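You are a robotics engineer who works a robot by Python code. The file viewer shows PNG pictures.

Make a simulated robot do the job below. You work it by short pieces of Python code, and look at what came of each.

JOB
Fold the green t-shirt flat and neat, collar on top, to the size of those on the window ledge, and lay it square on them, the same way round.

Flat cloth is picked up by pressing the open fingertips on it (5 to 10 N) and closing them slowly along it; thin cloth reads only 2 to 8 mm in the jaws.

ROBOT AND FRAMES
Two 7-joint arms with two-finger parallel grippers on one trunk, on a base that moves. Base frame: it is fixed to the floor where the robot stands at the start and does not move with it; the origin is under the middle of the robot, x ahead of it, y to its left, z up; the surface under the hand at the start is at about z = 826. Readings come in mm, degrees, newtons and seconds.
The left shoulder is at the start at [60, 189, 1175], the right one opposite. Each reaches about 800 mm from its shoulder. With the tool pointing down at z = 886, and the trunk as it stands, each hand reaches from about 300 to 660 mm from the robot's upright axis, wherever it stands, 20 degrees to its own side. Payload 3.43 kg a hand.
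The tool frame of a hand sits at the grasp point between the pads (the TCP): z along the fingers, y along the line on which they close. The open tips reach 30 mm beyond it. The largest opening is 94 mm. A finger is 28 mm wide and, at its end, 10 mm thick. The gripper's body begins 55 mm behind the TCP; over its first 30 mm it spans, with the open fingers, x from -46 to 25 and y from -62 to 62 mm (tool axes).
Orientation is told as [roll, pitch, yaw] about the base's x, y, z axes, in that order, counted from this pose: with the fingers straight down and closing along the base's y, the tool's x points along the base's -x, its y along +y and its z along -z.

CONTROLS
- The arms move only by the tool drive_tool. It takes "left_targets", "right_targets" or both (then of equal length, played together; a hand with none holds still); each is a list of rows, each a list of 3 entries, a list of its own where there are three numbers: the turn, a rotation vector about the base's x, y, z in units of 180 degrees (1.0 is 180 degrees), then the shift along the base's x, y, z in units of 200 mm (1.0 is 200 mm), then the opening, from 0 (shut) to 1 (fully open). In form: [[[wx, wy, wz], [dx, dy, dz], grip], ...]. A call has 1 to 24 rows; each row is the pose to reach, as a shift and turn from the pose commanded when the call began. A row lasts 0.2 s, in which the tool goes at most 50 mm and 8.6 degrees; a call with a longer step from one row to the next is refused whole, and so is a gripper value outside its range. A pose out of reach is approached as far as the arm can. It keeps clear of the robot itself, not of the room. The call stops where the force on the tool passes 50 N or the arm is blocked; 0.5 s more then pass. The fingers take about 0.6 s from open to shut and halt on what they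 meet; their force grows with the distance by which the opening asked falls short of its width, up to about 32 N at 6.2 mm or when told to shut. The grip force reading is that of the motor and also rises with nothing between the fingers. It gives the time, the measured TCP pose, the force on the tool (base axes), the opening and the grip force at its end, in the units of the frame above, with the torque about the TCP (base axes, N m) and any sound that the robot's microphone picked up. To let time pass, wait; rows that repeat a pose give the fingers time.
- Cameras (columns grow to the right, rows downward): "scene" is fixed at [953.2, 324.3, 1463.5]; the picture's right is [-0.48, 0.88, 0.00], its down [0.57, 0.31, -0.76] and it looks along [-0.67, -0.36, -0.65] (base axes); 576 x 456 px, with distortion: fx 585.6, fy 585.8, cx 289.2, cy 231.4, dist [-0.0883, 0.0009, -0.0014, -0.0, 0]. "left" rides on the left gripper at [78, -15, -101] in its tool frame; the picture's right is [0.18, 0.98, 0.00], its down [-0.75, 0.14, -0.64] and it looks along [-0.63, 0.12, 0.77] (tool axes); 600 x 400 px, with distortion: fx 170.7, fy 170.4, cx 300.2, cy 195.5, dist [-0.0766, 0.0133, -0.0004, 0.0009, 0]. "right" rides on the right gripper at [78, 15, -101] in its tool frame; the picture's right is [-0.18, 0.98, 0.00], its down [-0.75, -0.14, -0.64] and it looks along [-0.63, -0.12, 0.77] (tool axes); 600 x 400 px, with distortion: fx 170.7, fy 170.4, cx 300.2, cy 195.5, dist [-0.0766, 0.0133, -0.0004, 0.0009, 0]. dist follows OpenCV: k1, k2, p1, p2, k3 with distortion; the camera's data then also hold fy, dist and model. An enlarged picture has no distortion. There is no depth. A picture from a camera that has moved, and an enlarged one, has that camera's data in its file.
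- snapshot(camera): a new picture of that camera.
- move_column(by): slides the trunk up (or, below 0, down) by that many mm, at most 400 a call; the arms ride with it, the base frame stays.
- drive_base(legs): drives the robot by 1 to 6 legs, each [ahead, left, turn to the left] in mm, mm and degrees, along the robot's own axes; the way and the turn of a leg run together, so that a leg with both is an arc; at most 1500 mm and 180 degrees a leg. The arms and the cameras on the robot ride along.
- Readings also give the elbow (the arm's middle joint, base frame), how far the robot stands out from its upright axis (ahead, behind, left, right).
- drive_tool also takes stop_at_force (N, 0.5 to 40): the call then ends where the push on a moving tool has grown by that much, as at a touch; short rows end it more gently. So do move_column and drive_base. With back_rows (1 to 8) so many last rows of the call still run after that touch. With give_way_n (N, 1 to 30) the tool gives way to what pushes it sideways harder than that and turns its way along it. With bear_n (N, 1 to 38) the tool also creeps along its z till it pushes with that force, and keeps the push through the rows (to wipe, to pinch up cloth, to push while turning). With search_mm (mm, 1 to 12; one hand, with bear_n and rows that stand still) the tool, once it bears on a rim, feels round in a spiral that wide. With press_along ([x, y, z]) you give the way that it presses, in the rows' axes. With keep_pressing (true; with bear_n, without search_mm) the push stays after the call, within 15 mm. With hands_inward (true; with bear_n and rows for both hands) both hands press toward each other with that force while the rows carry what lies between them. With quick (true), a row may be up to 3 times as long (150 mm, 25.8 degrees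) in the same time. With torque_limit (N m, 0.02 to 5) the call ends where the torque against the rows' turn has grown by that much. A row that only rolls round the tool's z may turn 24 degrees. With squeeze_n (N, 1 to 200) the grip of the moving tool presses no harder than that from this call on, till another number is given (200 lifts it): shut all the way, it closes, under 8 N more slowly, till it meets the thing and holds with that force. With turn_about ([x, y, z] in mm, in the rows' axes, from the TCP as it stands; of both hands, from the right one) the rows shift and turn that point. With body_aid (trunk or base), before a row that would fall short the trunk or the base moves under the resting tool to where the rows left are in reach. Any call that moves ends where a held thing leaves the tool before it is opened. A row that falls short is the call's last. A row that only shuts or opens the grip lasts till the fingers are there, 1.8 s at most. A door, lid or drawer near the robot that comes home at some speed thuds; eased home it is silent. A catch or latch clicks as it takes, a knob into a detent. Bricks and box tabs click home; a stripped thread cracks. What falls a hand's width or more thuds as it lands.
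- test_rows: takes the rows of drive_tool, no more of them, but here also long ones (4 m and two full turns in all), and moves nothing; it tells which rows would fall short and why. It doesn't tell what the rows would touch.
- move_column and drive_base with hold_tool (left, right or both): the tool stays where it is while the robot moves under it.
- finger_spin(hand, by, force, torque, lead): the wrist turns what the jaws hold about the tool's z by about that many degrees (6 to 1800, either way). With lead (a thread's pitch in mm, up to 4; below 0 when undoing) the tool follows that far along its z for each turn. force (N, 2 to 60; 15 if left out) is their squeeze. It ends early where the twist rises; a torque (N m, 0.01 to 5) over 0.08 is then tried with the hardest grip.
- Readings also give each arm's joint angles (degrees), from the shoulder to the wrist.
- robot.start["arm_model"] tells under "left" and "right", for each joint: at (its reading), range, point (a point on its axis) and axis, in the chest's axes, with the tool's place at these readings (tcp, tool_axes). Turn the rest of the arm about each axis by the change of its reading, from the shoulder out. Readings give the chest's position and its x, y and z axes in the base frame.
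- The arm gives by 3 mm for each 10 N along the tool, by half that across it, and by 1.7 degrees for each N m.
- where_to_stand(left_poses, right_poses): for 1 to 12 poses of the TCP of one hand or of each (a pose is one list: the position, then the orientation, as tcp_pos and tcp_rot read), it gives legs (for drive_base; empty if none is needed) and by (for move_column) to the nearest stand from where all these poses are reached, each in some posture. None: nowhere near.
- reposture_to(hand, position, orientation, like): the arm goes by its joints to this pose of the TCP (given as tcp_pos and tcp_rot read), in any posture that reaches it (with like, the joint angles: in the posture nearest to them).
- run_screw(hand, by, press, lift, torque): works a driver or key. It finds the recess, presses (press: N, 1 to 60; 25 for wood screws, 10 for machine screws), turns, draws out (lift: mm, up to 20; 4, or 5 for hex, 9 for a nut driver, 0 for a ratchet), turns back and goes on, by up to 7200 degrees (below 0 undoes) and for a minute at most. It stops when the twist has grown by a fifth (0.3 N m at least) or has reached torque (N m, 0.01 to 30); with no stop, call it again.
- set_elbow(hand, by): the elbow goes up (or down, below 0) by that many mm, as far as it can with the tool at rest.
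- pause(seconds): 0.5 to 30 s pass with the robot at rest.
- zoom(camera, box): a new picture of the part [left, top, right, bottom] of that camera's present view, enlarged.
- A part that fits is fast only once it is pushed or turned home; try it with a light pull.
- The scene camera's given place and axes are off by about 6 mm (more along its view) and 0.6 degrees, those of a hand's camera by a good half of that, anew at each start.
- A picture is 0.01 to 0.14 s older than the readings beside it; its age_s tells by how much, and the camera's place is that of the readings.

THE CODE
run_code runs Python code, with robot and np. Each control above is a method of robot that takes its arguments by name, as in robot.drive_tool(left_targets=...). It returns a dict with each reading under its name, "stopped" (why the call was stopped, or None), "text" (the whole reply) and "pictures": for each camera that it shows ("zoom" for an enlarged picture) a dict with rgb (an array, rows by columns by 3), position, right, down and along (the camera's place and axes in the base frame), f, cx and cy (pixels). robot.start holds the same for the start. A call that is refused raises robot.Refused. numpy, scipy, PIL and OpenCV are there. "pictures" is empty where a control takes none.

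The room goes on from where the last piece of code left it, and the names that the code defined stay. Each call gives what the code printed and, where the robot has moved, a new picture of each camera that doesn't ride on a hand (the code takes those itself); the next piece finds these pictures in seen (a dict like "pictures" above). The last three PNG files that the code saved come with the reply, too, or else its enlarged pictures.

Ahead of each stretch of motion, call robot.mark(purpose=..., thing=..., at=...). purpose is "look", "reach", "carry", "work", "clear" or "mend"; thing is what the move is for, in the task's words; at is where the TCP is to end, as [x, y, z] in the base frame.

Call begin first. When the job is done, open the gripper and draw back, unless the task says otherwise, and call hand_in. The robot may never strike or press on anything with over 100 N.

Request:
begin()

```text
The code runs in /workdir/runs/start0.
clock: 0.0
left_tcp_pos: [448.5, 237.8, 1111.6]
left_tcp_rot: [0.1, 0.0, -0.1]
left_force: [0.0, 0.0, 0.0]
left_wrist_torque: [0.0, 0.0, 0.0]
left_opening: 94.0
left_gripper_force: 0.1
left_joint angles: [7.1, 15.6, 13.9, 96.6, -0.1, 53.8, -7.1]
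left_elbow: [210.3, 207.9, 1448.8]
right_tcp_pos: [316.3, -155.0, 1102.6]
right_tcp_rot: [-0.4, -0.4, 0.0]
right_force: [0.0, 0.0, 0.0]
right_wrist_torque: [0.0, 0.0, 0.0]
right_opening: 94.0
right_gripper_force: 0.1
right_joint angles: [-7.8, -2.9, 11.0, 129.8, -0.6, 41.7, 8.4]
right_elbow: [107.9, -182.1, 1485.9]
trunk travel left (down, up): [-747.0, 243.0]
robot x, y, heading: [2.3, 2.9, -0.1]
stands out: [500.0, 230.0, 300.0, 260.0]
chest position: [1.3, 0.2, 1174.7]
chest axes: [[1.0, 0.0, -0.0011], [0.0, 1.0, -0.0002], [0.0011, 0.0002, 1.0]]
at 0 s; pictures: scene
```

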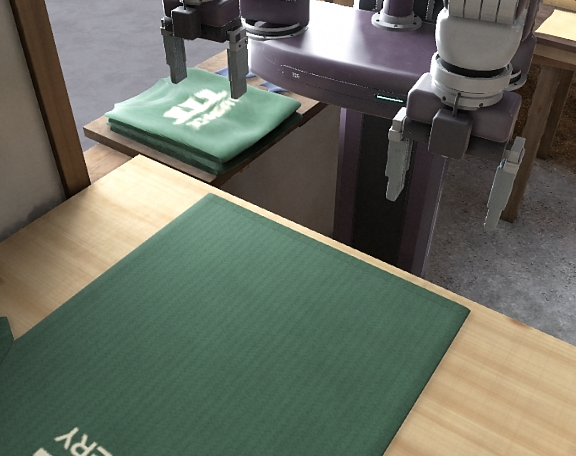

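```python
from PIL import Image
import cv2
print(robot.start.keys())
print(robot.start['text'])
def sv(p,n,s=1):
    im=Image.fromarray(p['rgb'])
    if s!=1: im=im.resize((int(im.width*s),int(im.height*s)),Image.LANCZOS)
    im.save(n)
L0=robot.snapshot(camera='left')['pictures']['left']
R0=robot.snapshot(camera='right')['pictures']['right']
S0=robot.start['pictures']['scene']
for p in (L0,R0,S0): print({k:v for k,v in p.items() if k!='rgb'})
sv(L0,'l.png',2);sv(R0,'r.png',2);sv(S0,'s.png',2)
```

```text
dict_keys(['stopped', 'text', 'clock', 'left_tcp_pos', 'left_tcp_rot', 'left_force', 'left_wrist_torque', 'left_opening', 'left_gripper_force', 'left_joint angles', 'left_elbow', 'right_tcp_pos', 'right_tcp_rot', 'right_force', 'right_wrist_torque', 'right_opening', 'right_gripper_force', 'right_joint angles', 'right_elbow', 'trunk travel left (down, up)', 'robot x, y, heading', 'stands out', 'chest position', 'chest axes', 'pictures', 'arm_model'])
clock: 0.0
left_tcp_pos: [448.5, 237.8, 1111.6]
left_tcp_rot: [0.1, 0.0, -0.1]
left_force: [0.0, 0.0, 0.0]
left_wrist_torque: [0.0, 0.0, 0.0]
left_opening: 94.0
left_gripper_force: 0.1
left_joint angles: [7.1, 15.6, 13.9, 96.6, -0.1, 53.8, -7.1]
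left_elbow: [210.3, 207.9, 1448.8]
right_tcp_pos: [316.3, -155.0, 1102.6]
right_tcp_rot: [-0.4, -0.4, 0.0]
right_force: [0.0, 0.0, 0.0]
right_wrist_torque: [0.0, 0.0, 0.0]
right_opening: 94.0
right_gripper_force: 0.1
right_joint angles: [-7.8, -2.9, 11.0, 129.8, -0.6, 41.7, 8.4]
right_elbow: [107.9, -182.1, 1485.9]
trunk travel left (down, up): [-747.0, 243.0]
robot x, y, heading: [2.3, 2.9, -0.1]
stands out: [500.0, 230.0, 300.0, 260.0]
chest position: [1.3, 0.2, 1174.7]
chest axes: [[1.0, 0.0, -0.0011], [0.0, 1.0, -0.0002], [0.0011, 0.0002, 1.0]]
{'position': array([ 370.5,  222.6, 1212. ]), 'right': array([-0.1831,  0.9831,  0.002 ]), 'down': array([0.7534, 0.139 , 0.6428]), 'along': array([ 0.6317,  0.1193, -0.766 ]), 'f': 170.7, 'cx': 300.2, 'cy': 195.5, 'fy': 170.4, 'dist': array([-0.0766,  0.0133, -0.0004,  0.0009,  0.    ]), 'model': 'radial', 'age_s': 0.029}
{'position': array([ 237.6, -139.6, 1203.5]), 'right': array([ 0.1847,  0.9828, -0.0048]), 'down': array([ 0.7489, -0.1376,  0.6483]), 'along': array([ 0.6365, -0.1233, -0.7614]), 'f': 170.7, 'cx': 300.2, 'cy': 195.5, 'fy': 170.4, 'dist': array([-0.0766,  0.0133, -0.0004,  0.0009,  0.    ]), 'model': 'radial', 'age_s': 0.03}
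{'position': array([ 953.2,  324.3, 1463.5]), 'right': array([-0.4782,  0.8782,  0.    ]), 'down': array([ 0.5704,  0.3106, -0.7604]), 'along': array([-0.6678, -0.3636, -0.6494]), 'f': 585.6, 'cx': 289.2, 'cy': 231.4, 'fy': 585.8, 'dist': array([-0.0883,  0.0009, -0.0014, -0.    ,  0.    ]), 'model': 'radial', 'age_s': 0.046}
at 0 s; pictures: l.png, r.png, s.png
```

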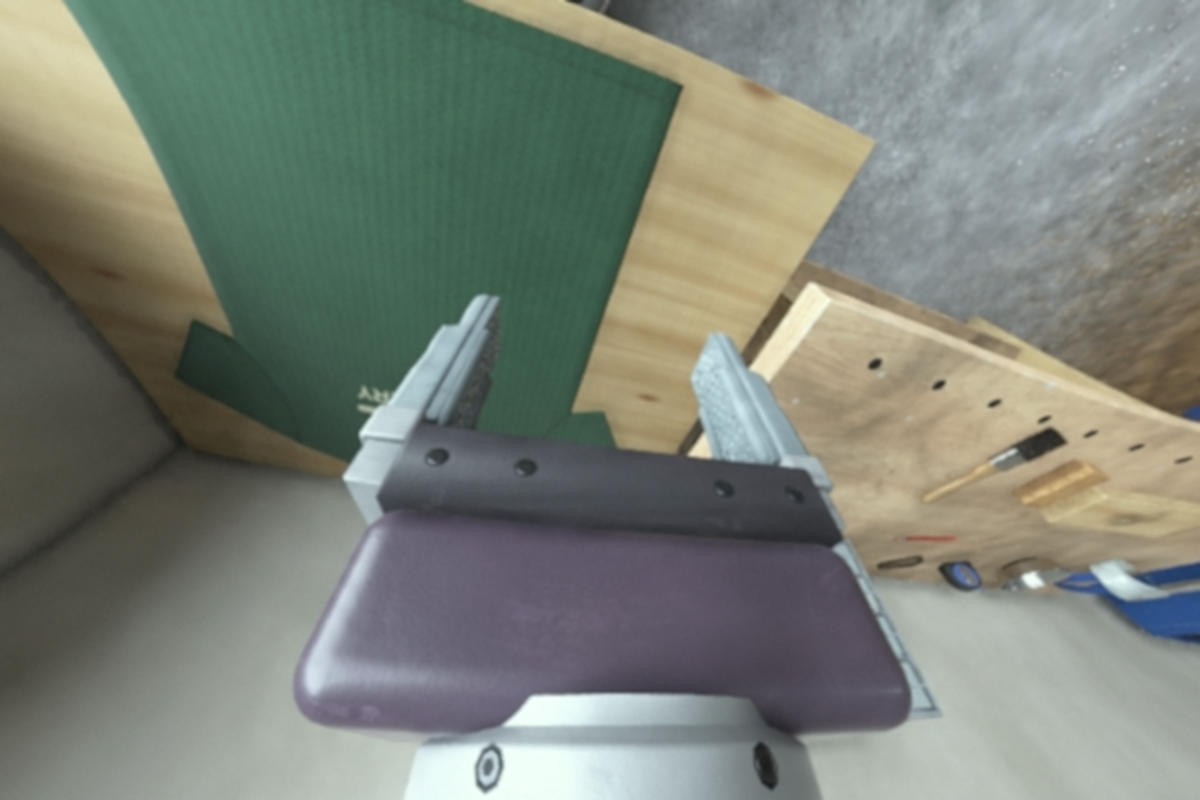

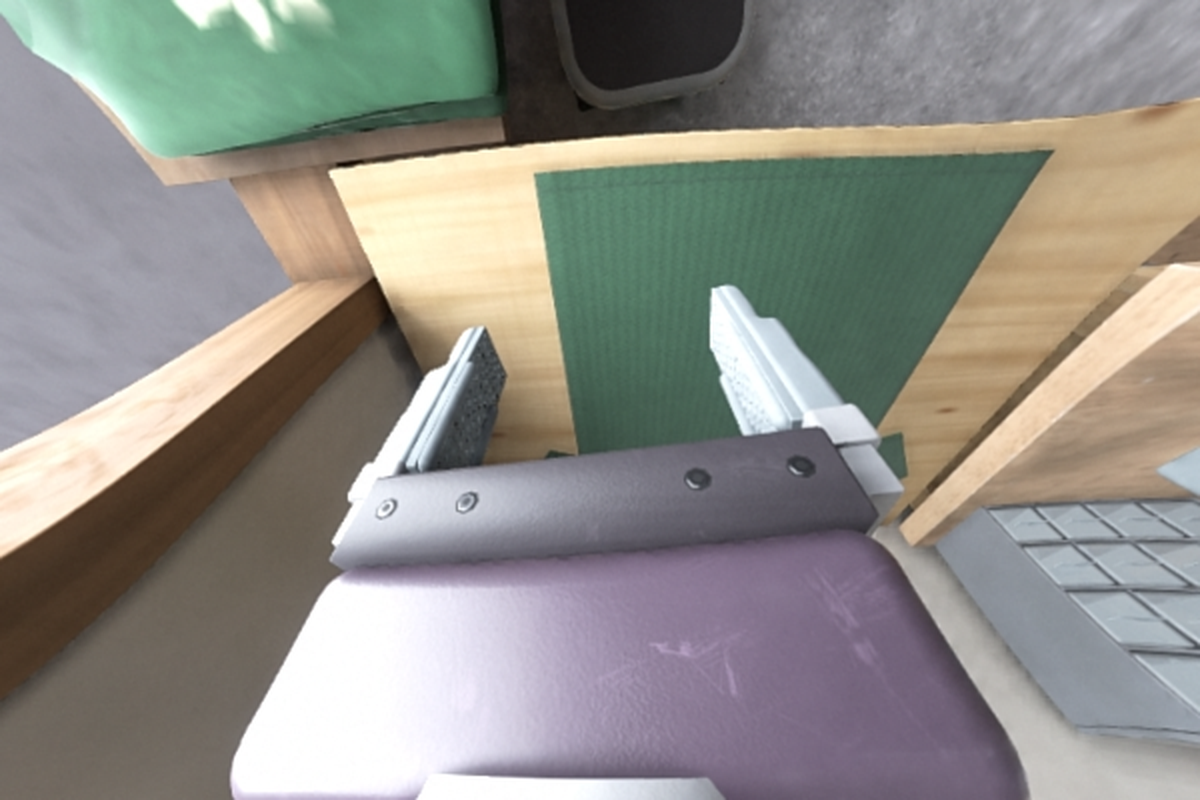

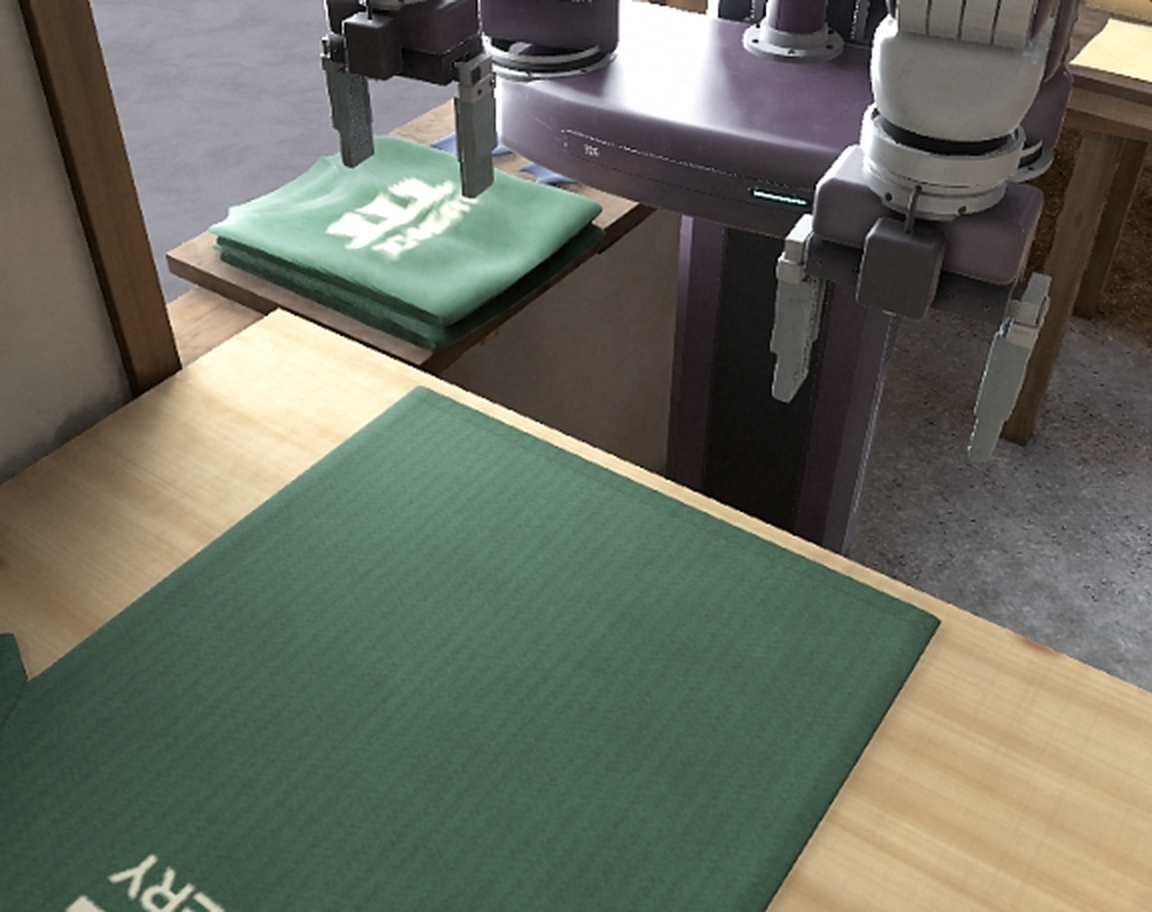

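```python
def proj(p,P):
    P=np.asarray(P,float); d=P-p['position']
    z=d@p['along']; x=d@p['right']/z; y=d@p['down']/z
    k=p.get('dist',None)
    if k is not None and np.any(k):
        r2=x*x+y*y
        rad=1+k[0]*r2+k[1]*r2*r2+k[4]*r2**3
        xd=x*rad+2*k[2]*x*y+k[3]*(r2+2*x*x); yd=y*rad+k[2]*(r2+2*y*y)+2*k[3]*x*y
        bad=(z<=0)|(r2>(9 if p['f']<300 else 1.5))
    else:
        xd,yd=x,y; bad=z<=0
    u=p['f']*xd+p['cx']; v=p.get('fy',p['f'])*yd+p['cy']
    u=np.where(bad,-1e4,u); v=np.where(bad,-1e4,v)
    return np.stack([u,v],-1)
def ray(p,uv):
    k=p.get('dist',None)
    K=np.array([[p['f'],0,p['cx']],[0,p.get('fy',p['f']),p['cy']],[0,0,1.]])
    if k is None: k=np.zeros(5)
    xy=cv2.undistortPointsIter(np.array([[uv]],float),K,np.array(k,float),None,None,(cv2.TERM_CRITERIA_COUNT|cv2.TERM_CRITERIA_EPS,100,1e-9))[0,0]
    d=p['along']+xy[0]*p['right']+xy[1]*p['down']
    return d/np.linalg.norm(d)
def onz(p,uv,z):
    d=ray(p,uv); t=(z-p['position'][2])/d[2]; return p['position']+t*d
def tri(*obs):
    A=np.zeros((3,3));b=np.zeros(3)
    for p,uv in obs:
        d=ray(p,uv);M=np.eye(3)-np.outer(d,d);A+=M;b+=M@p['position']
    X=np.linalg.solve(A,b)
    return X,[float(np.linalg.norm(np.cross(X-p['position'],ray(p,uv)))) for p,uv in obs]
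def ortho(p,z,xr,yr,s=1.0,grid=50,name=None):
    # picture up = +x, picture left = +y
    xs=xr[1]-np.arange(int((xr[1]-xr[0])*s))/s; ys=yr[1]-np.arange(int((yr[1]-yr[0])*s))/s
    Y,X=np.meshgrid(ys,xs)
    uv=proj(p,np.stack([X,Y,np.full_like(X,z)],-1)).astype(np.float32)
    im=cv2.remap(p['rgb'],uv[...,0],uv[...,1],cv2.INTER_CUBIC)
    if grid:
        ov=im.copy()
        for x in range(int(np.ceil(xr[0]/grid))*grid,int(xr[1])+1,grid):
            r=int(round((xr[1]-x)*s)); cv2.line(ov,(0,r),(im.shape[1],r),(255,255,0),1)
        for y in range(int(np.ceil(yr[0]/grid))*grid,int(yr[1])+1,grid):
            c=int(round((yr[1]-y)*s)); cv2.line(ov,(c,0),(c,im.shape[0]),(255,255,0),1)
        im=cv2.addWeighted(ov,0.25,im,0.75,0)
        for x in range(int(np.ceil(xr[0]/grid))*grid,int(xr[1])+1,grid):
            r=int(round((xr[1]-x)*s)); cv2.putText(im,str(x),(2,r+4),0,0.4,(255,0,0),1)
        for y in range(int(np.ceil(yr[0]/grid))*grid,int(yr[1])+1,grid):
            c=int(round((yr[1]-y)*s)); cv2.putText(im,str(y),(c-14,12),0,0.4,(255,0,0),1)
    if name: Image.fromarray(im).save(name)
    return im
a=ortho(S0,826,(-200,1200),(-700,600),0.8,100,'a.png')
b=ortho(L0,826,(100,1300),(-600,600),0.9,100,'b.png')
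c=ortho(R0,826,(-100,1300),(-700,600),0.8,100,'c.png')
```

```text
at 0 s; pictures: a.png, b.png, c.png
```

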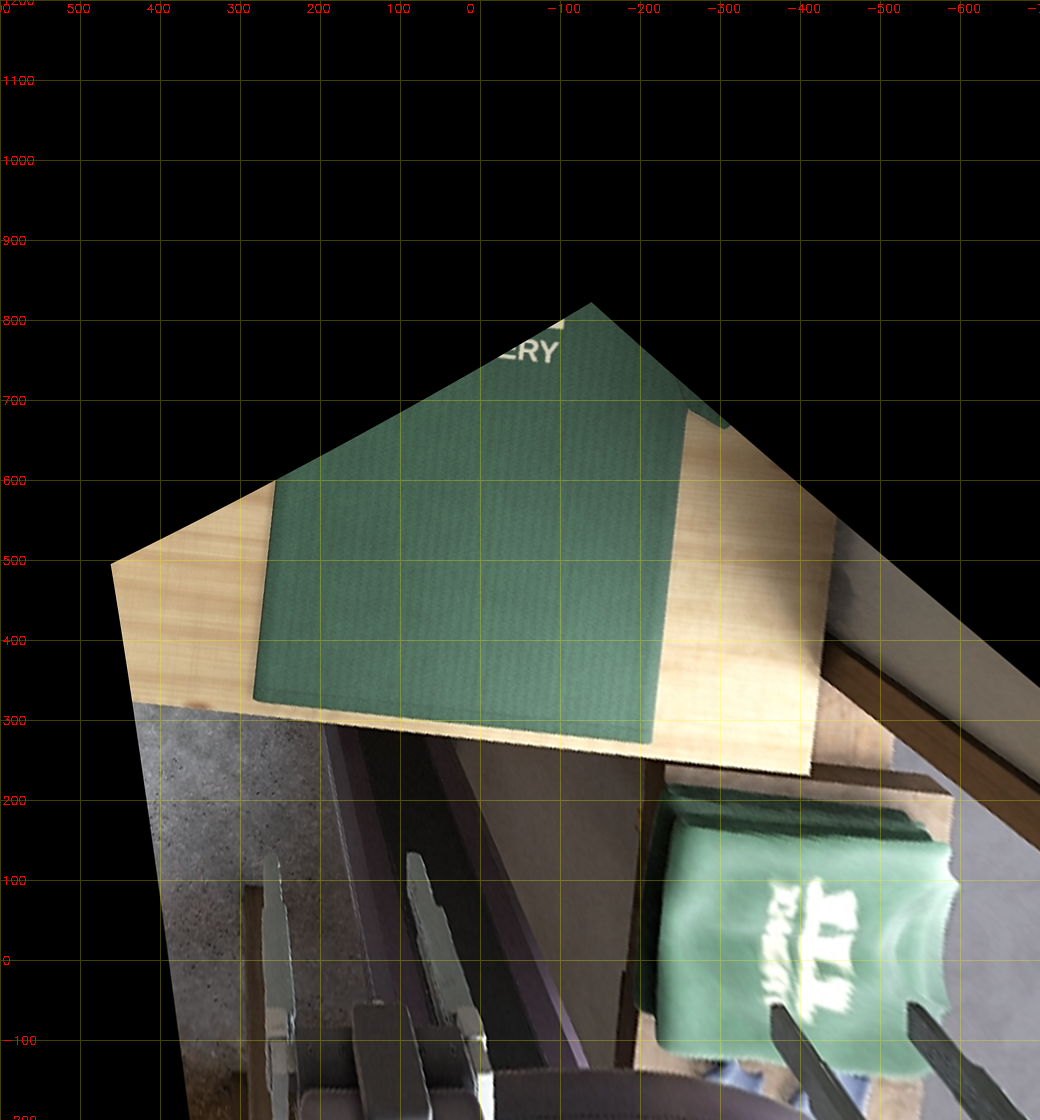

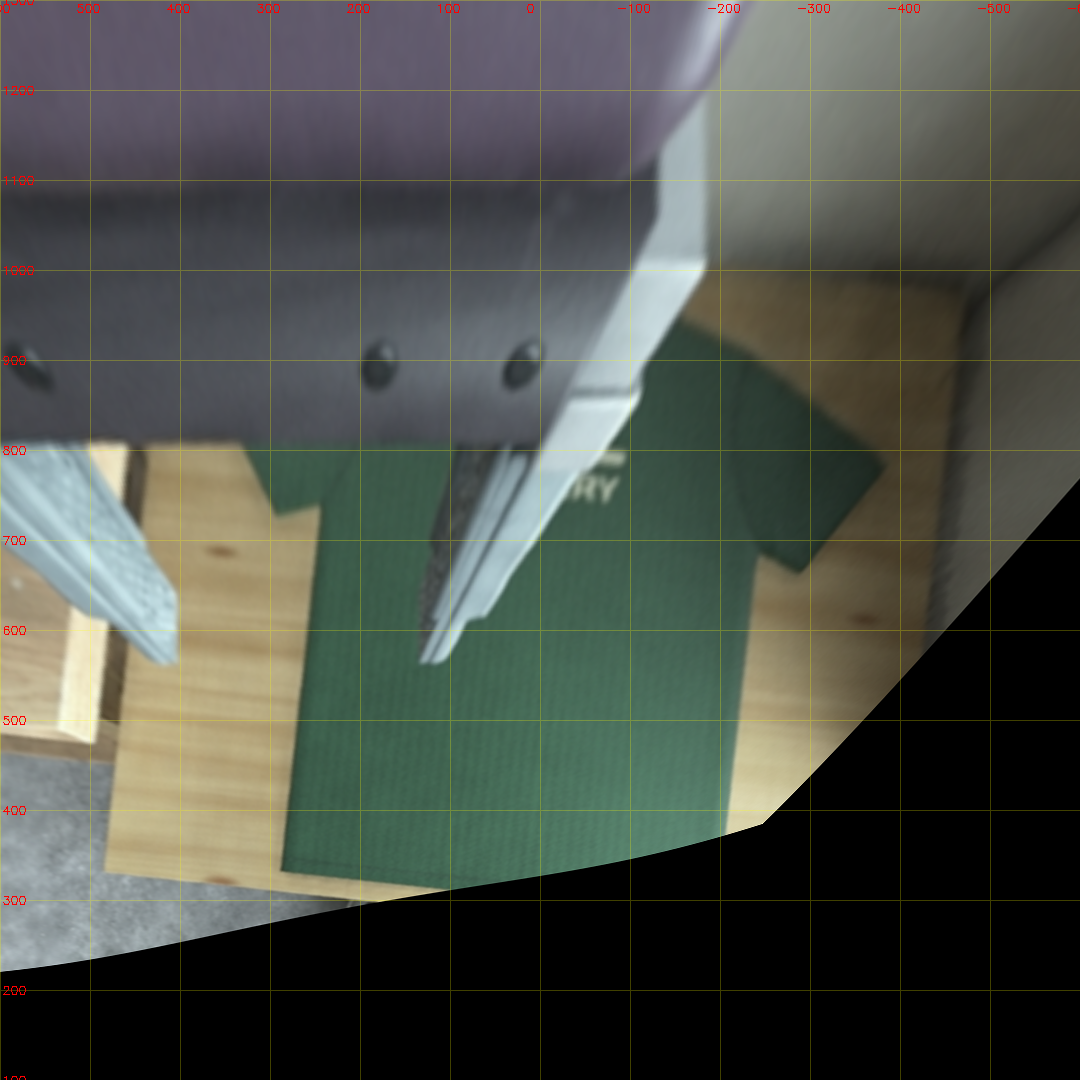

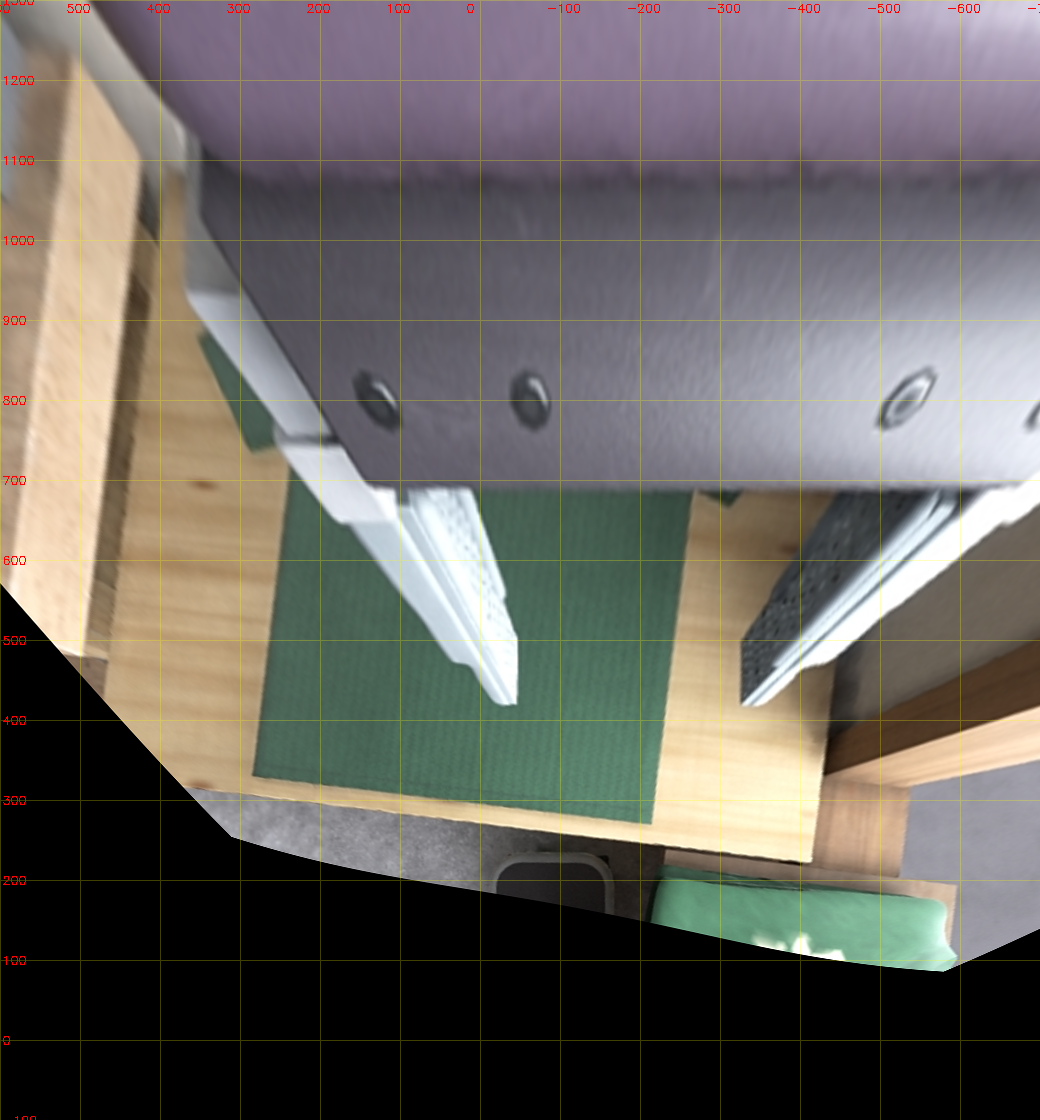

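```python
Z1=robot.zoom(camera='scene',box=[70,50,330,200])['pictures']['zoom']
print({k:v for k,v in Z1.items() if k!='rgb'},Z1['rgb'].shape)
Z2=robot.zoom(camera='right',box=[0,0,300,150])['pictures']['zoom']
print({k:v for k,v in Z2.items() if k!='rgb'},Z2['rgb'].shape)
sv(Z1,'z1.png',1200/Z1['rgb'].shape[1]);sv(Z2,'z2.png',1200/Z2['rgb'].shape[1])
```

```text
{'position': array([ 953.2,  324.3, 1463.5]), 'right': array([-0.4782,  0.8782,  0.    ]), 'down': array([ 0.5704,  0.3106, -0.7604]), 'along': array([-0.6678, -0.3636, -0.6494]), 'f': 1272.6, 'cx': 486.5, 'cy': 462.2, 'age_s': 0.046} (454, 576, 3)
{'position': array([ 237.6, -139.6, 1203.5]), 'right': array([ 0.1847,  0.9828, -0.0048]), 'down': array([ 0.7489, -0.1376,  0.6483]), 'along': array([ 0.6365, -0.1233, -0.7614]), 'f': 306.8, 'cx': 600.2, 'cy': 417.5, 'age_s': 0.03} (396, 600, 3)
at 0 s; pictures: z1.png, z2.png
```

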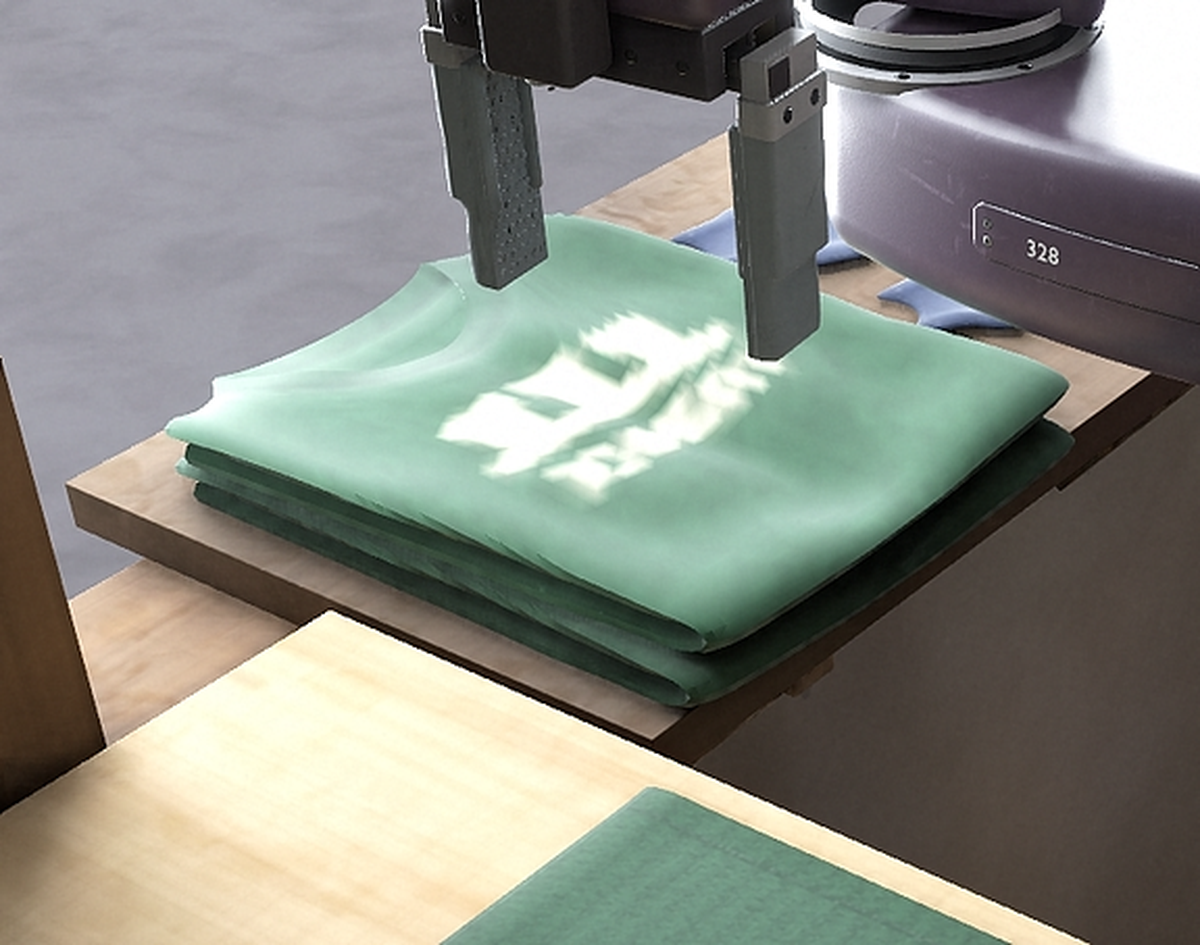

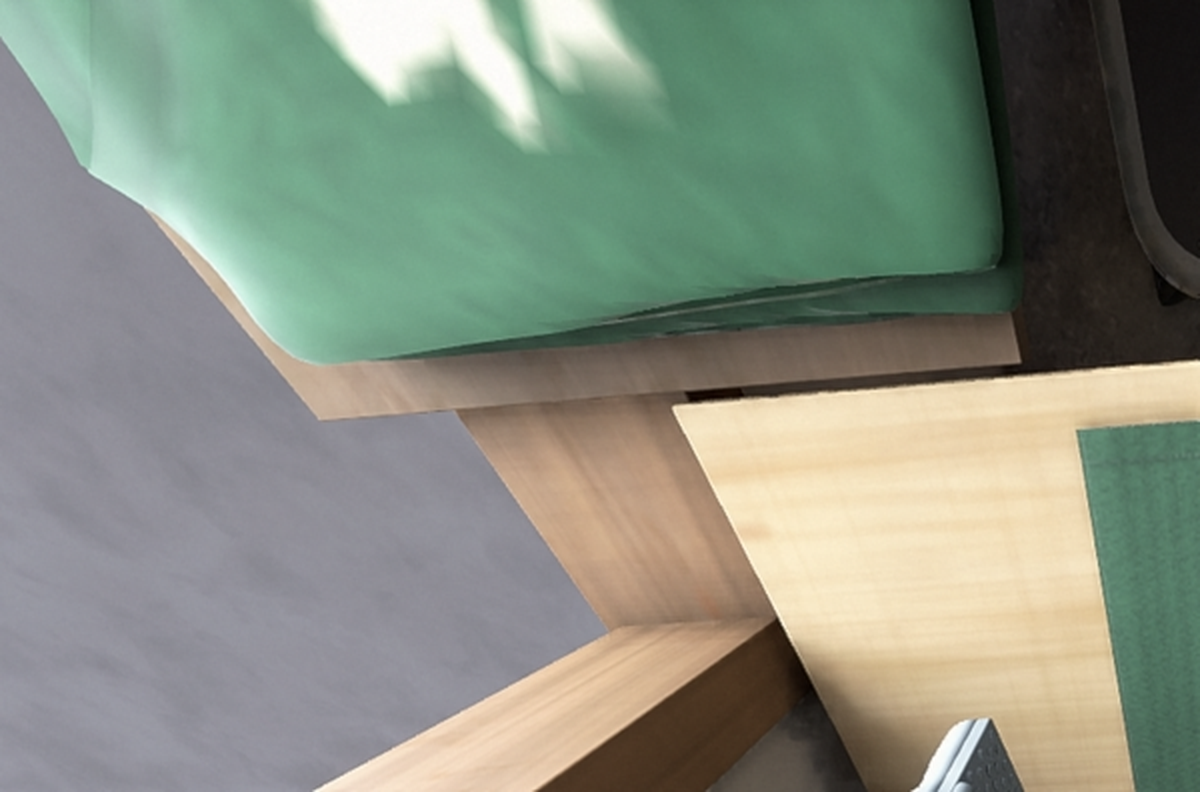

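```python
s1=1200/576; s2=2
def f1(u,v): return ((u+.5)/s1-.5,(v+.5)/s1-.5)
def f2(u,v): return ((u+.5)/s2-.5,(v+.5)/s2-.5)
np.set_printoptions(precision=1,suppress=True)
for n,a,b in [('ledge near',(652,740),(1020,363)),('ledge far',(66,485),(318,420)),('table c',(330,611),(673,406)),('shirt c',(650,787),(1078,431)),('stack top corner',(705,635),(997,265)),('stack bot corner',(690,703),(1015,310)),('collar tip',(215,380),(88,170)),('shoulder',(167,430),(305,358)),('print',(437,436),(392,103)),('print2',(482,472),(540,150))]:
    print(n,tri((Z1,f1(*a)),(Z2,f2(*b))))
a=ortho(Z1,860,(-200,350),(-700,-100),1.8,50,'a.png')
```

```text
ledge near (array([ 239.7, -233.6,  821.8]), [0.9570713156333527, 0.9570713156334076])
ledge far (array([ 193.2, -606.7,  815.5]), [1.5692006125370206, 1.5692006125369218])
table c (array([ 223. , -418.4,  817.7]), [0.7317161456988531, 0.7317161456991126])
shirt c (array([ 271.4, -212.9,  825.8]), [0.41380601690475544, 0.41380601690477153])
stack top corner (array([ 208.1, -223.3,  858.1]), [2.4094418710715204, 2.4094418710716825])
stack bot corner (array([ 220.9, -226.3,  831.2]), [1.032634589385923, 1.032634589385934])
collar tip (array([ 109. , -581.8,  836.7]), [0.20599112054765187, 0.20599112054756882])
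shoulder (array([ 177.2, -546. ,  851.6]), [0.4872984911446217, 0.48729849114459756])
print (array([ 122.7, -430. ,  852.1]), [1.6906320875197427, 1.690632087520005])
print2 (array([ 144.8, -384.6,  856.2]), [3.416108797340438, 3.4161087973403927])
at 0 s; pictures: a.png
```

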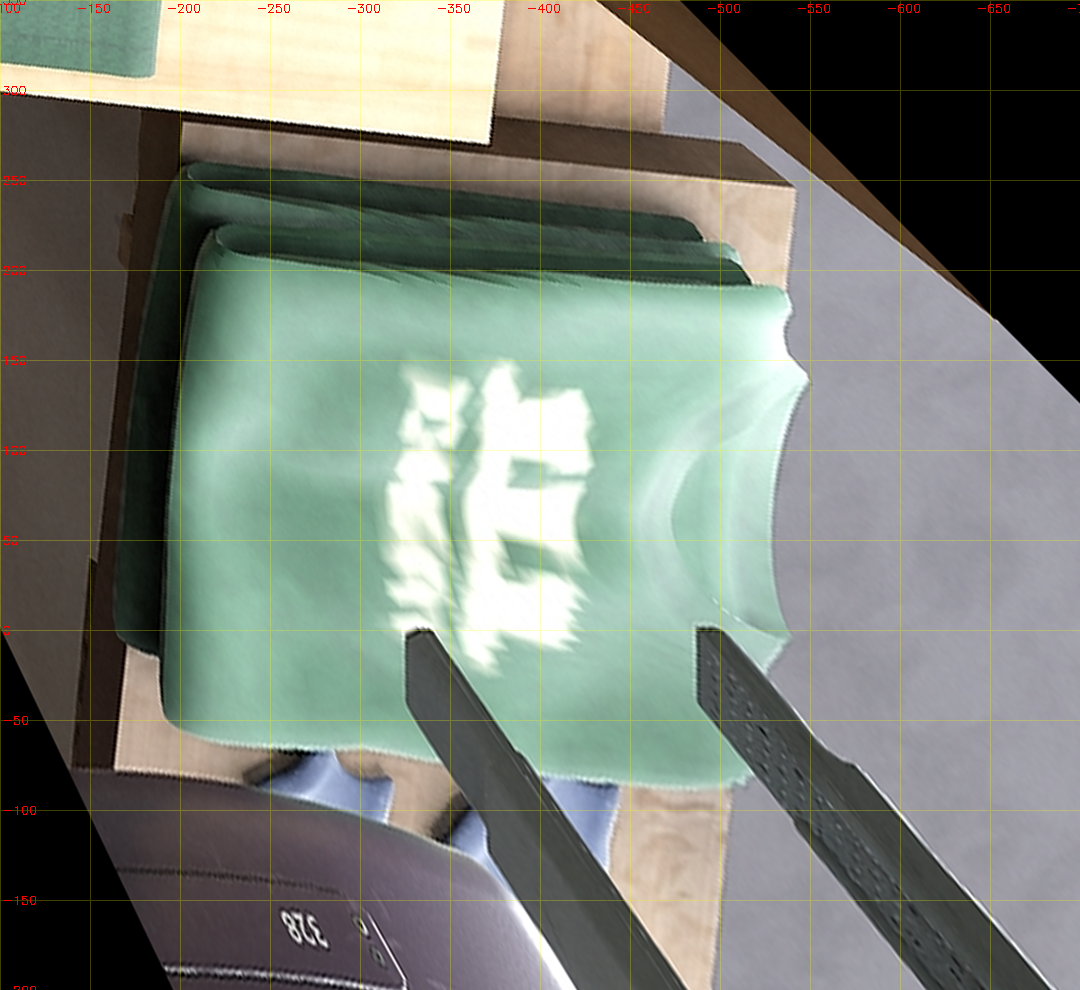

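```python
Z3=robot.zoom(camera='scene',box=[410,270,506,346])['pictures']['zoom']
Z4=robot.zoom(camera='left',box=[60,130,260,263])['pictures']['zoom']
Z5=robot.zoom(camera='scene',box=[200,0,576,300])['pictures']['zoom']
sv(Z3,'z1.png',1.6);sv(Z4,'z2.png',1.8);sv(Z5,'z3.png',1.8)
print(robot.start['arm_model'])
```

```text
{'left': {'at': [7.11, 15.6, 13.87, 96.62, -0.13, 53.82, -7.1], 'range': [[-129.0, 129.0], [-18.0, 155.0], [-26.0, 95.0], [2.0, 147.0], [-164.0, 164.0], [-115.0, 55.0], [-172.0, 172.0]], 'point': [[58.8, 188.6, -99.5], [58.7, 188.6, 0.5], [100.9, 193.9, 153.5], [208.2, 207.2, 274.8], [297.9, 218.4, 251.9], [445.5, 236.9, 143.7], [445.7, 237.0, 73.7]], 'axis': [[-0.0011, -0.0002, 1.0], [-0.1239, 0.9923, 0.0001], [-0.1239, 0.9923, 0.0001], [-0.1239, 0.9923, 0.0001], [-0.8025, -0.1002, 0.5881], [-0.1225, 0.9925, 0.0019], [-0.0025, -0.0023, 1.0]], 'slides': [False, False, False, False, False, False, False], 'tcp': [446.0, 237.3, -61.3], 'tool_axes': [[-1.0, 0.001, -0.0025], [0.001, 1.0, 0.0023], [0.0025, 0.0023, -1.0]]}, 'right': {'at': [-7.84, -2.92, 10.97, 129.82, -0.63, 41.72, 8.35], 'range': [[-129.0, 129.0], [-18.0, 155.0], [-26.0, 95.0], [2.0, 147.0], [-164.0, 164.0], [-115.0, 55.0], [-172.0, 172.0]], 'point': [[58.8, -189.0, -99.6], [58.7, -189.1, 0.4], [50.5, -190.2, 159.0], [106.4, -182.5, 311.4], [189.4, -171.1, 270.5], [311.8, -154.2, 134.3], [312.5, -154.6, 64.3]], 'axis': [[0.0011, 0.0002, -1.0], [-0.1365, 0.9906, 0.0], [-0.1365, 0.9906, 0.0], [-0.1365, 0.9906, 0.0], [0.6654, 0.0917, -0.7409], [-0.1446, 0.9895, -0.0074], [0.0093, -0.0061, -0.9999]], 'slides': [False, False, False, False, False, False, False], 'tcp': [313.7, -155.4, -70.7], 'tool_axes': [[-1.0, 0.0007, -0.0093], [0.0007, 1.0, -0.0061], [0.0093, -0.0061, -0.9999]]}}
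at 0 s; pictures: z1.png, z2.png, z3.png
```

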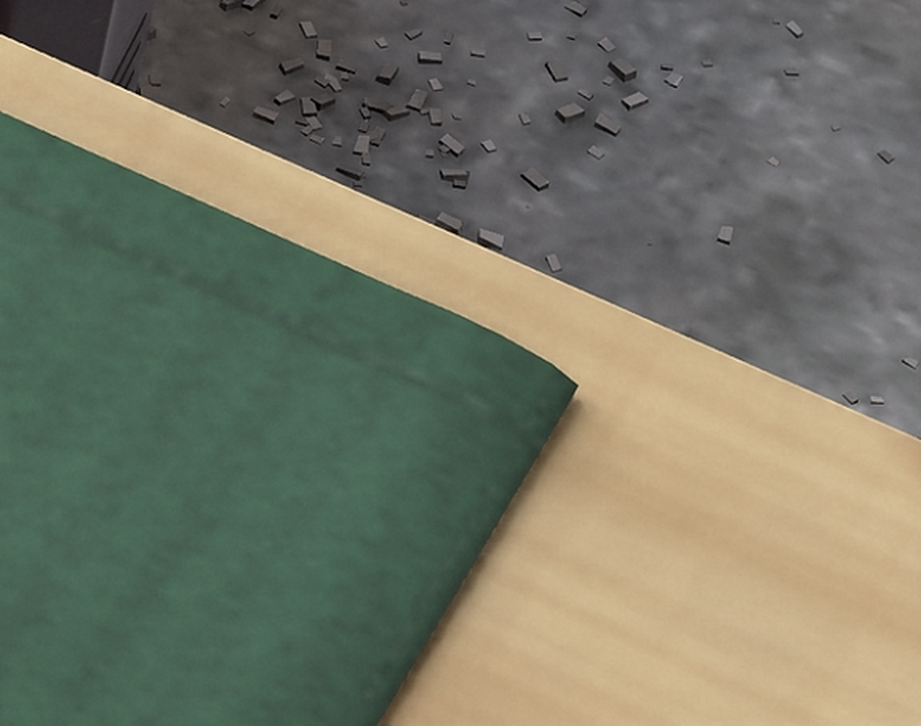

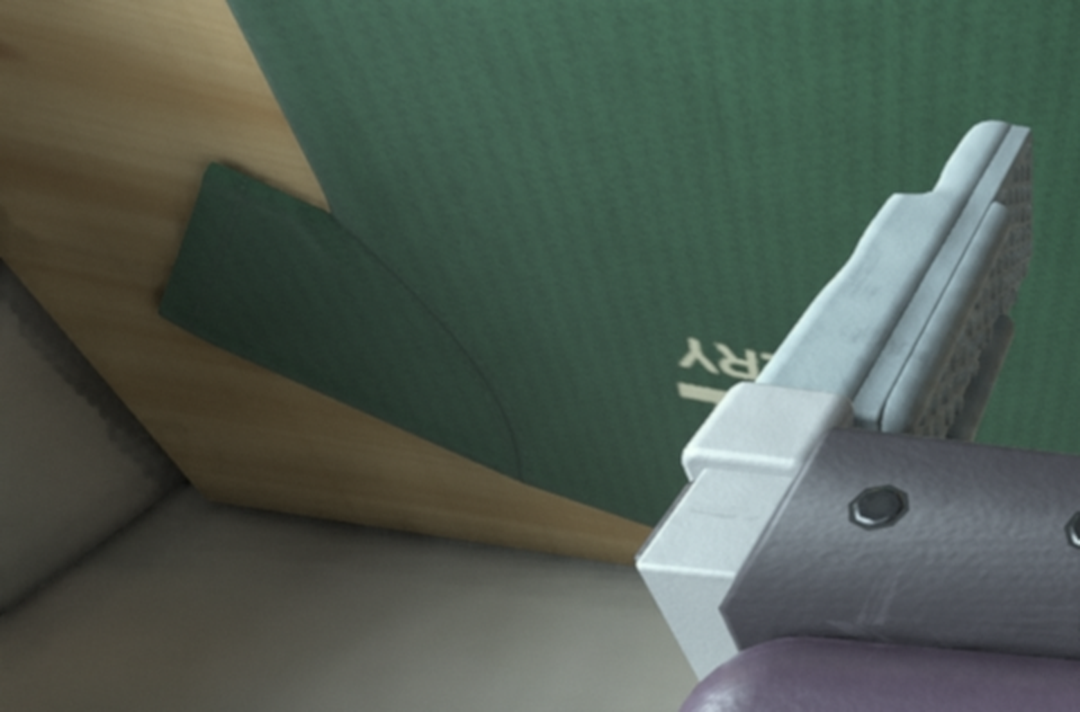

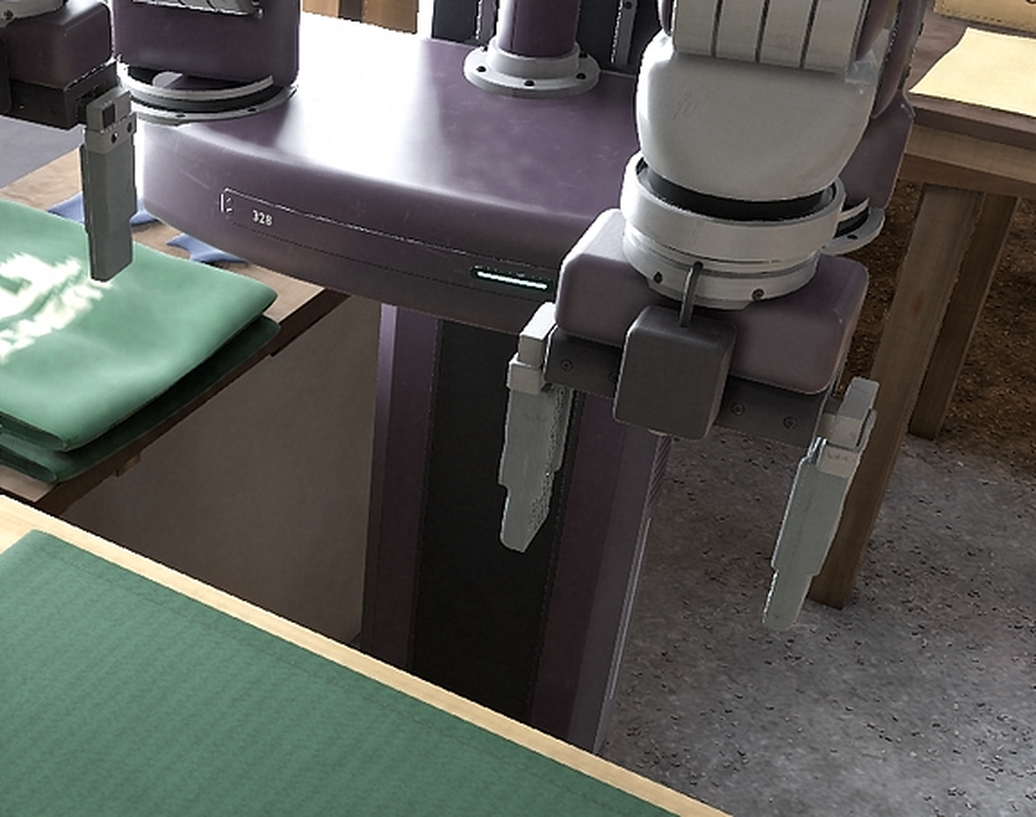

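```python
Z6=robot.zoom(camera='scene',box=[150,80,250,150])['pictures']['zoom']
Z7=robot.zoom(camera='scene',box=[100,70,200,150])['pictures']['zoom']
a=ortho(Z6,853,(-80,200),(-480,-280),4,0)
Image.fromarray(np.rot90(a)).save('a.png')
sv(Z7,'z1.png',2)
Z8=robot.zoom(camera='scene',box=[100,100,250,200])['pictures']['zoom']
sv(Z8,'z2.png',2)
```

```text
at 0 s; pictures: a.png, z1.png, z2.png
```

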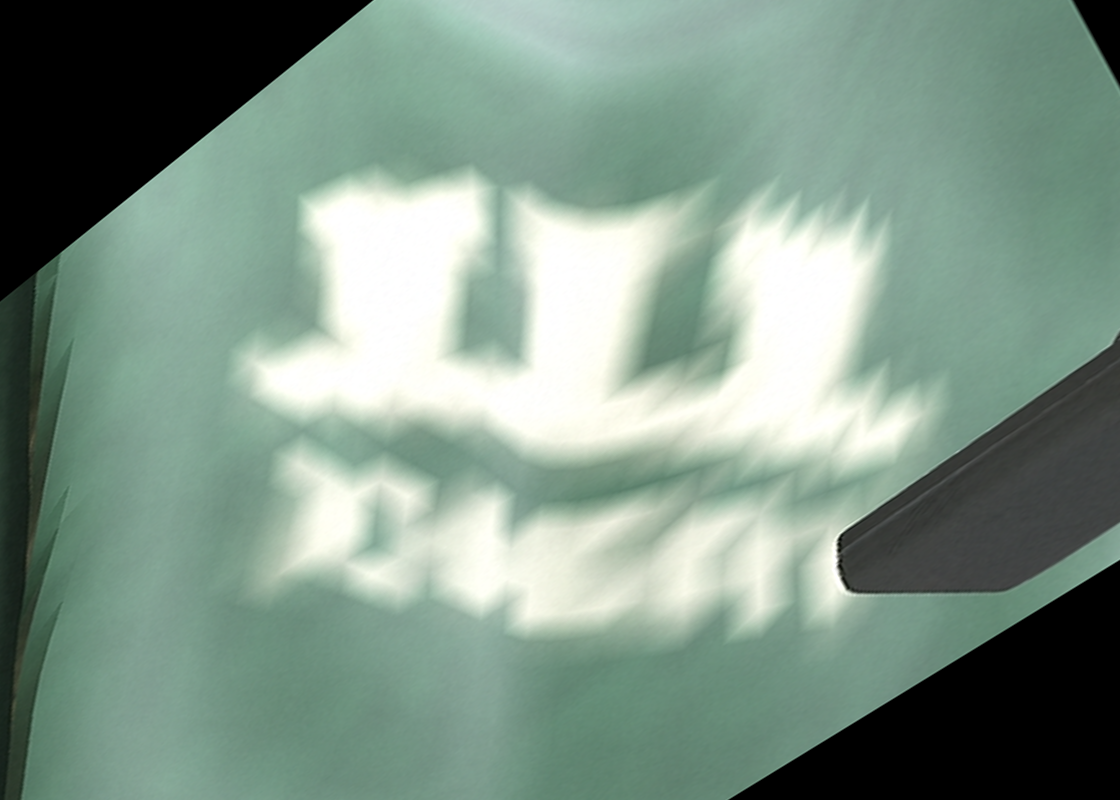

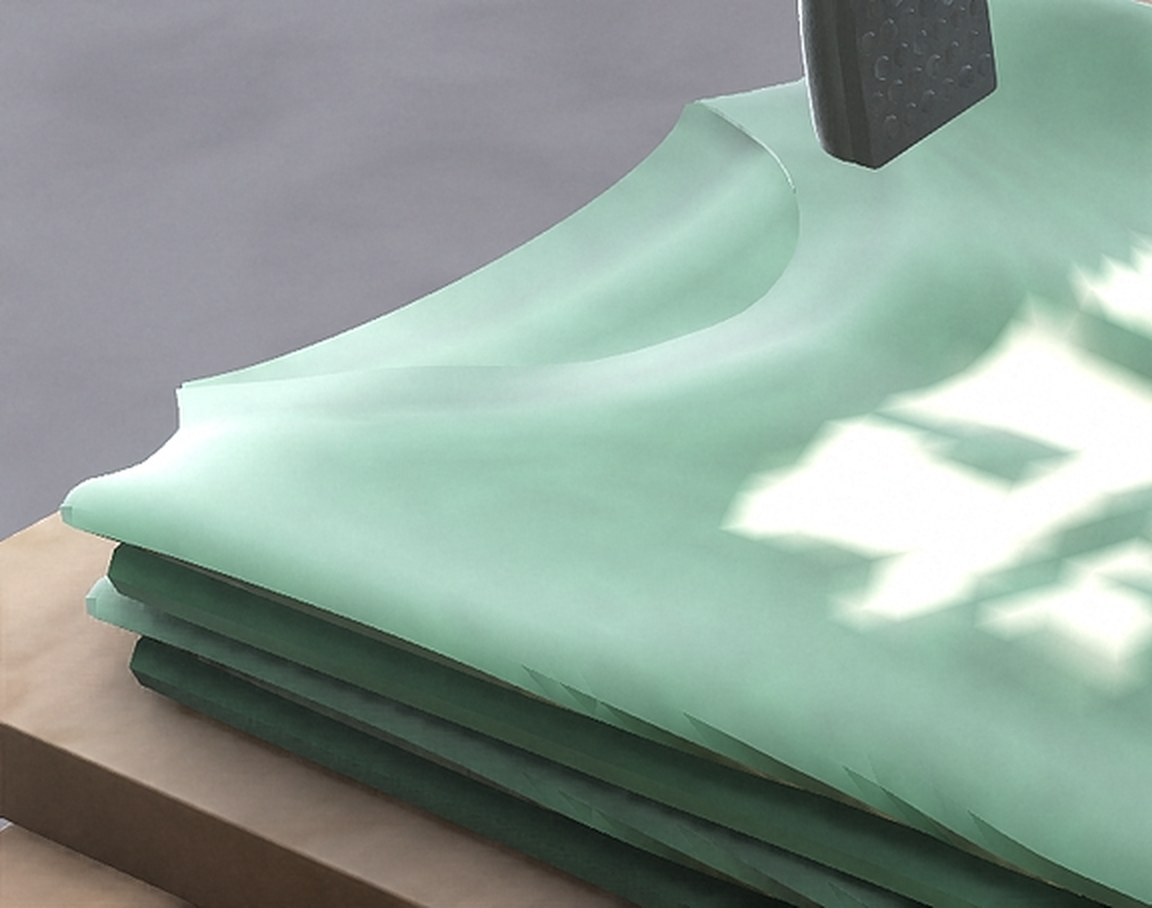

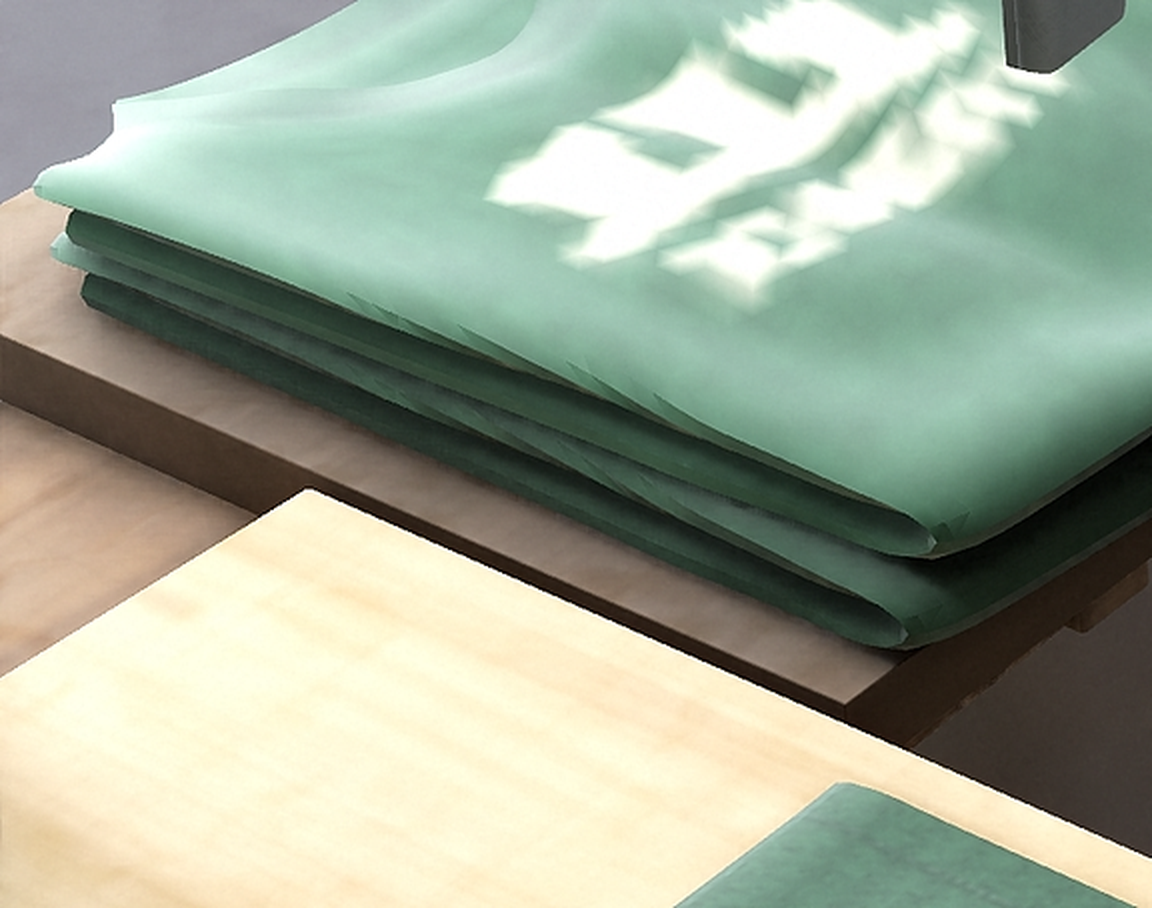

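```python
from scipy.spatial.transform import Rotation as Rot, Slerp
def RP(rpy): return Rot.from_euler('xyz',rpy,degrees=True)
TH=np.radians(-6.4)
U=np.array([np.cos(TH),np.sin(TH),0]);V=np.array([-np.sin(TH),np.cos(TH),0])
for n,uv in [('hemL',(470.3,310.8)),('hemR',(210,193.5)),('pitR',(14,339.5))]:
    print(n,onz(S0,uv,825))
print('R cam',onz(R0,(267.3,86.3),825),onz(R0,(526.5,75),825))
O=np.array([300.,35,0])
def T(u,v,z=0): return O+u*U+v*V+np.array([0,0,z])
def toT(P): d=np.asarray(P,float)-O; return np.array([d@U,d@V,d[2]])
for n,(l,r) in {
 'L line, left far':([list(T(630,137,850))+[0,-35,-6]],[list(T(25,137,850))+[0,0,-6]]),
 'L line, right far':([list(T(25,137,850))+[0,0,-6]],[list(T(630,137,850))+[0,-35,-6]]),
 'R line, left far':([list(T(630,-137,850))+[0,-35,-6]],[list(T(25,-137,850))+[0,0,-6]]),
 'R line, right far':([list(T(25,-137,850))+[0,0,-6]],[list(T(630,-137,850))+[0,-35,-6]]),
 'both shoulders':([list(T(630,137,850))+[0,-35,-6]],[list(T(630,-137,850))+[0,-35,-6]]),
 }.items():
    try:
        w=robot.where_to_stand(left_poses=[[float(x) for x in l[0]]],right_poses=[[float(x) for x in r[0]]]); print(n,w['text'])
    except Exception as e: print(n,e)
```

```text
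hemL [327.1 284.9 825. ]
hemR [ 272.3 -210.5  825. ]
pitR [ 688.1 -261.2  825. ]
R cam [ 270.4 -212.3  825. ] [331.6 286.3 825. ]
L line, left far legs: [[300.0, 150.0, 0.0]]
by: -300.0
L line, right far legs: [[225.0, 150.0, 0.0], [0.0, 0.0, 30.0]]
by: -300.0
R line, left far legs: [[225.0, 150.0, 0.0], [0.0, 0.0, -60.0]]
by: -100.0
R line, right far legs: None
by: None
both shoulders legs: [[300.0, 0.0, 0.0]]
by: -100.0
at 0 s; pictures: scene
```

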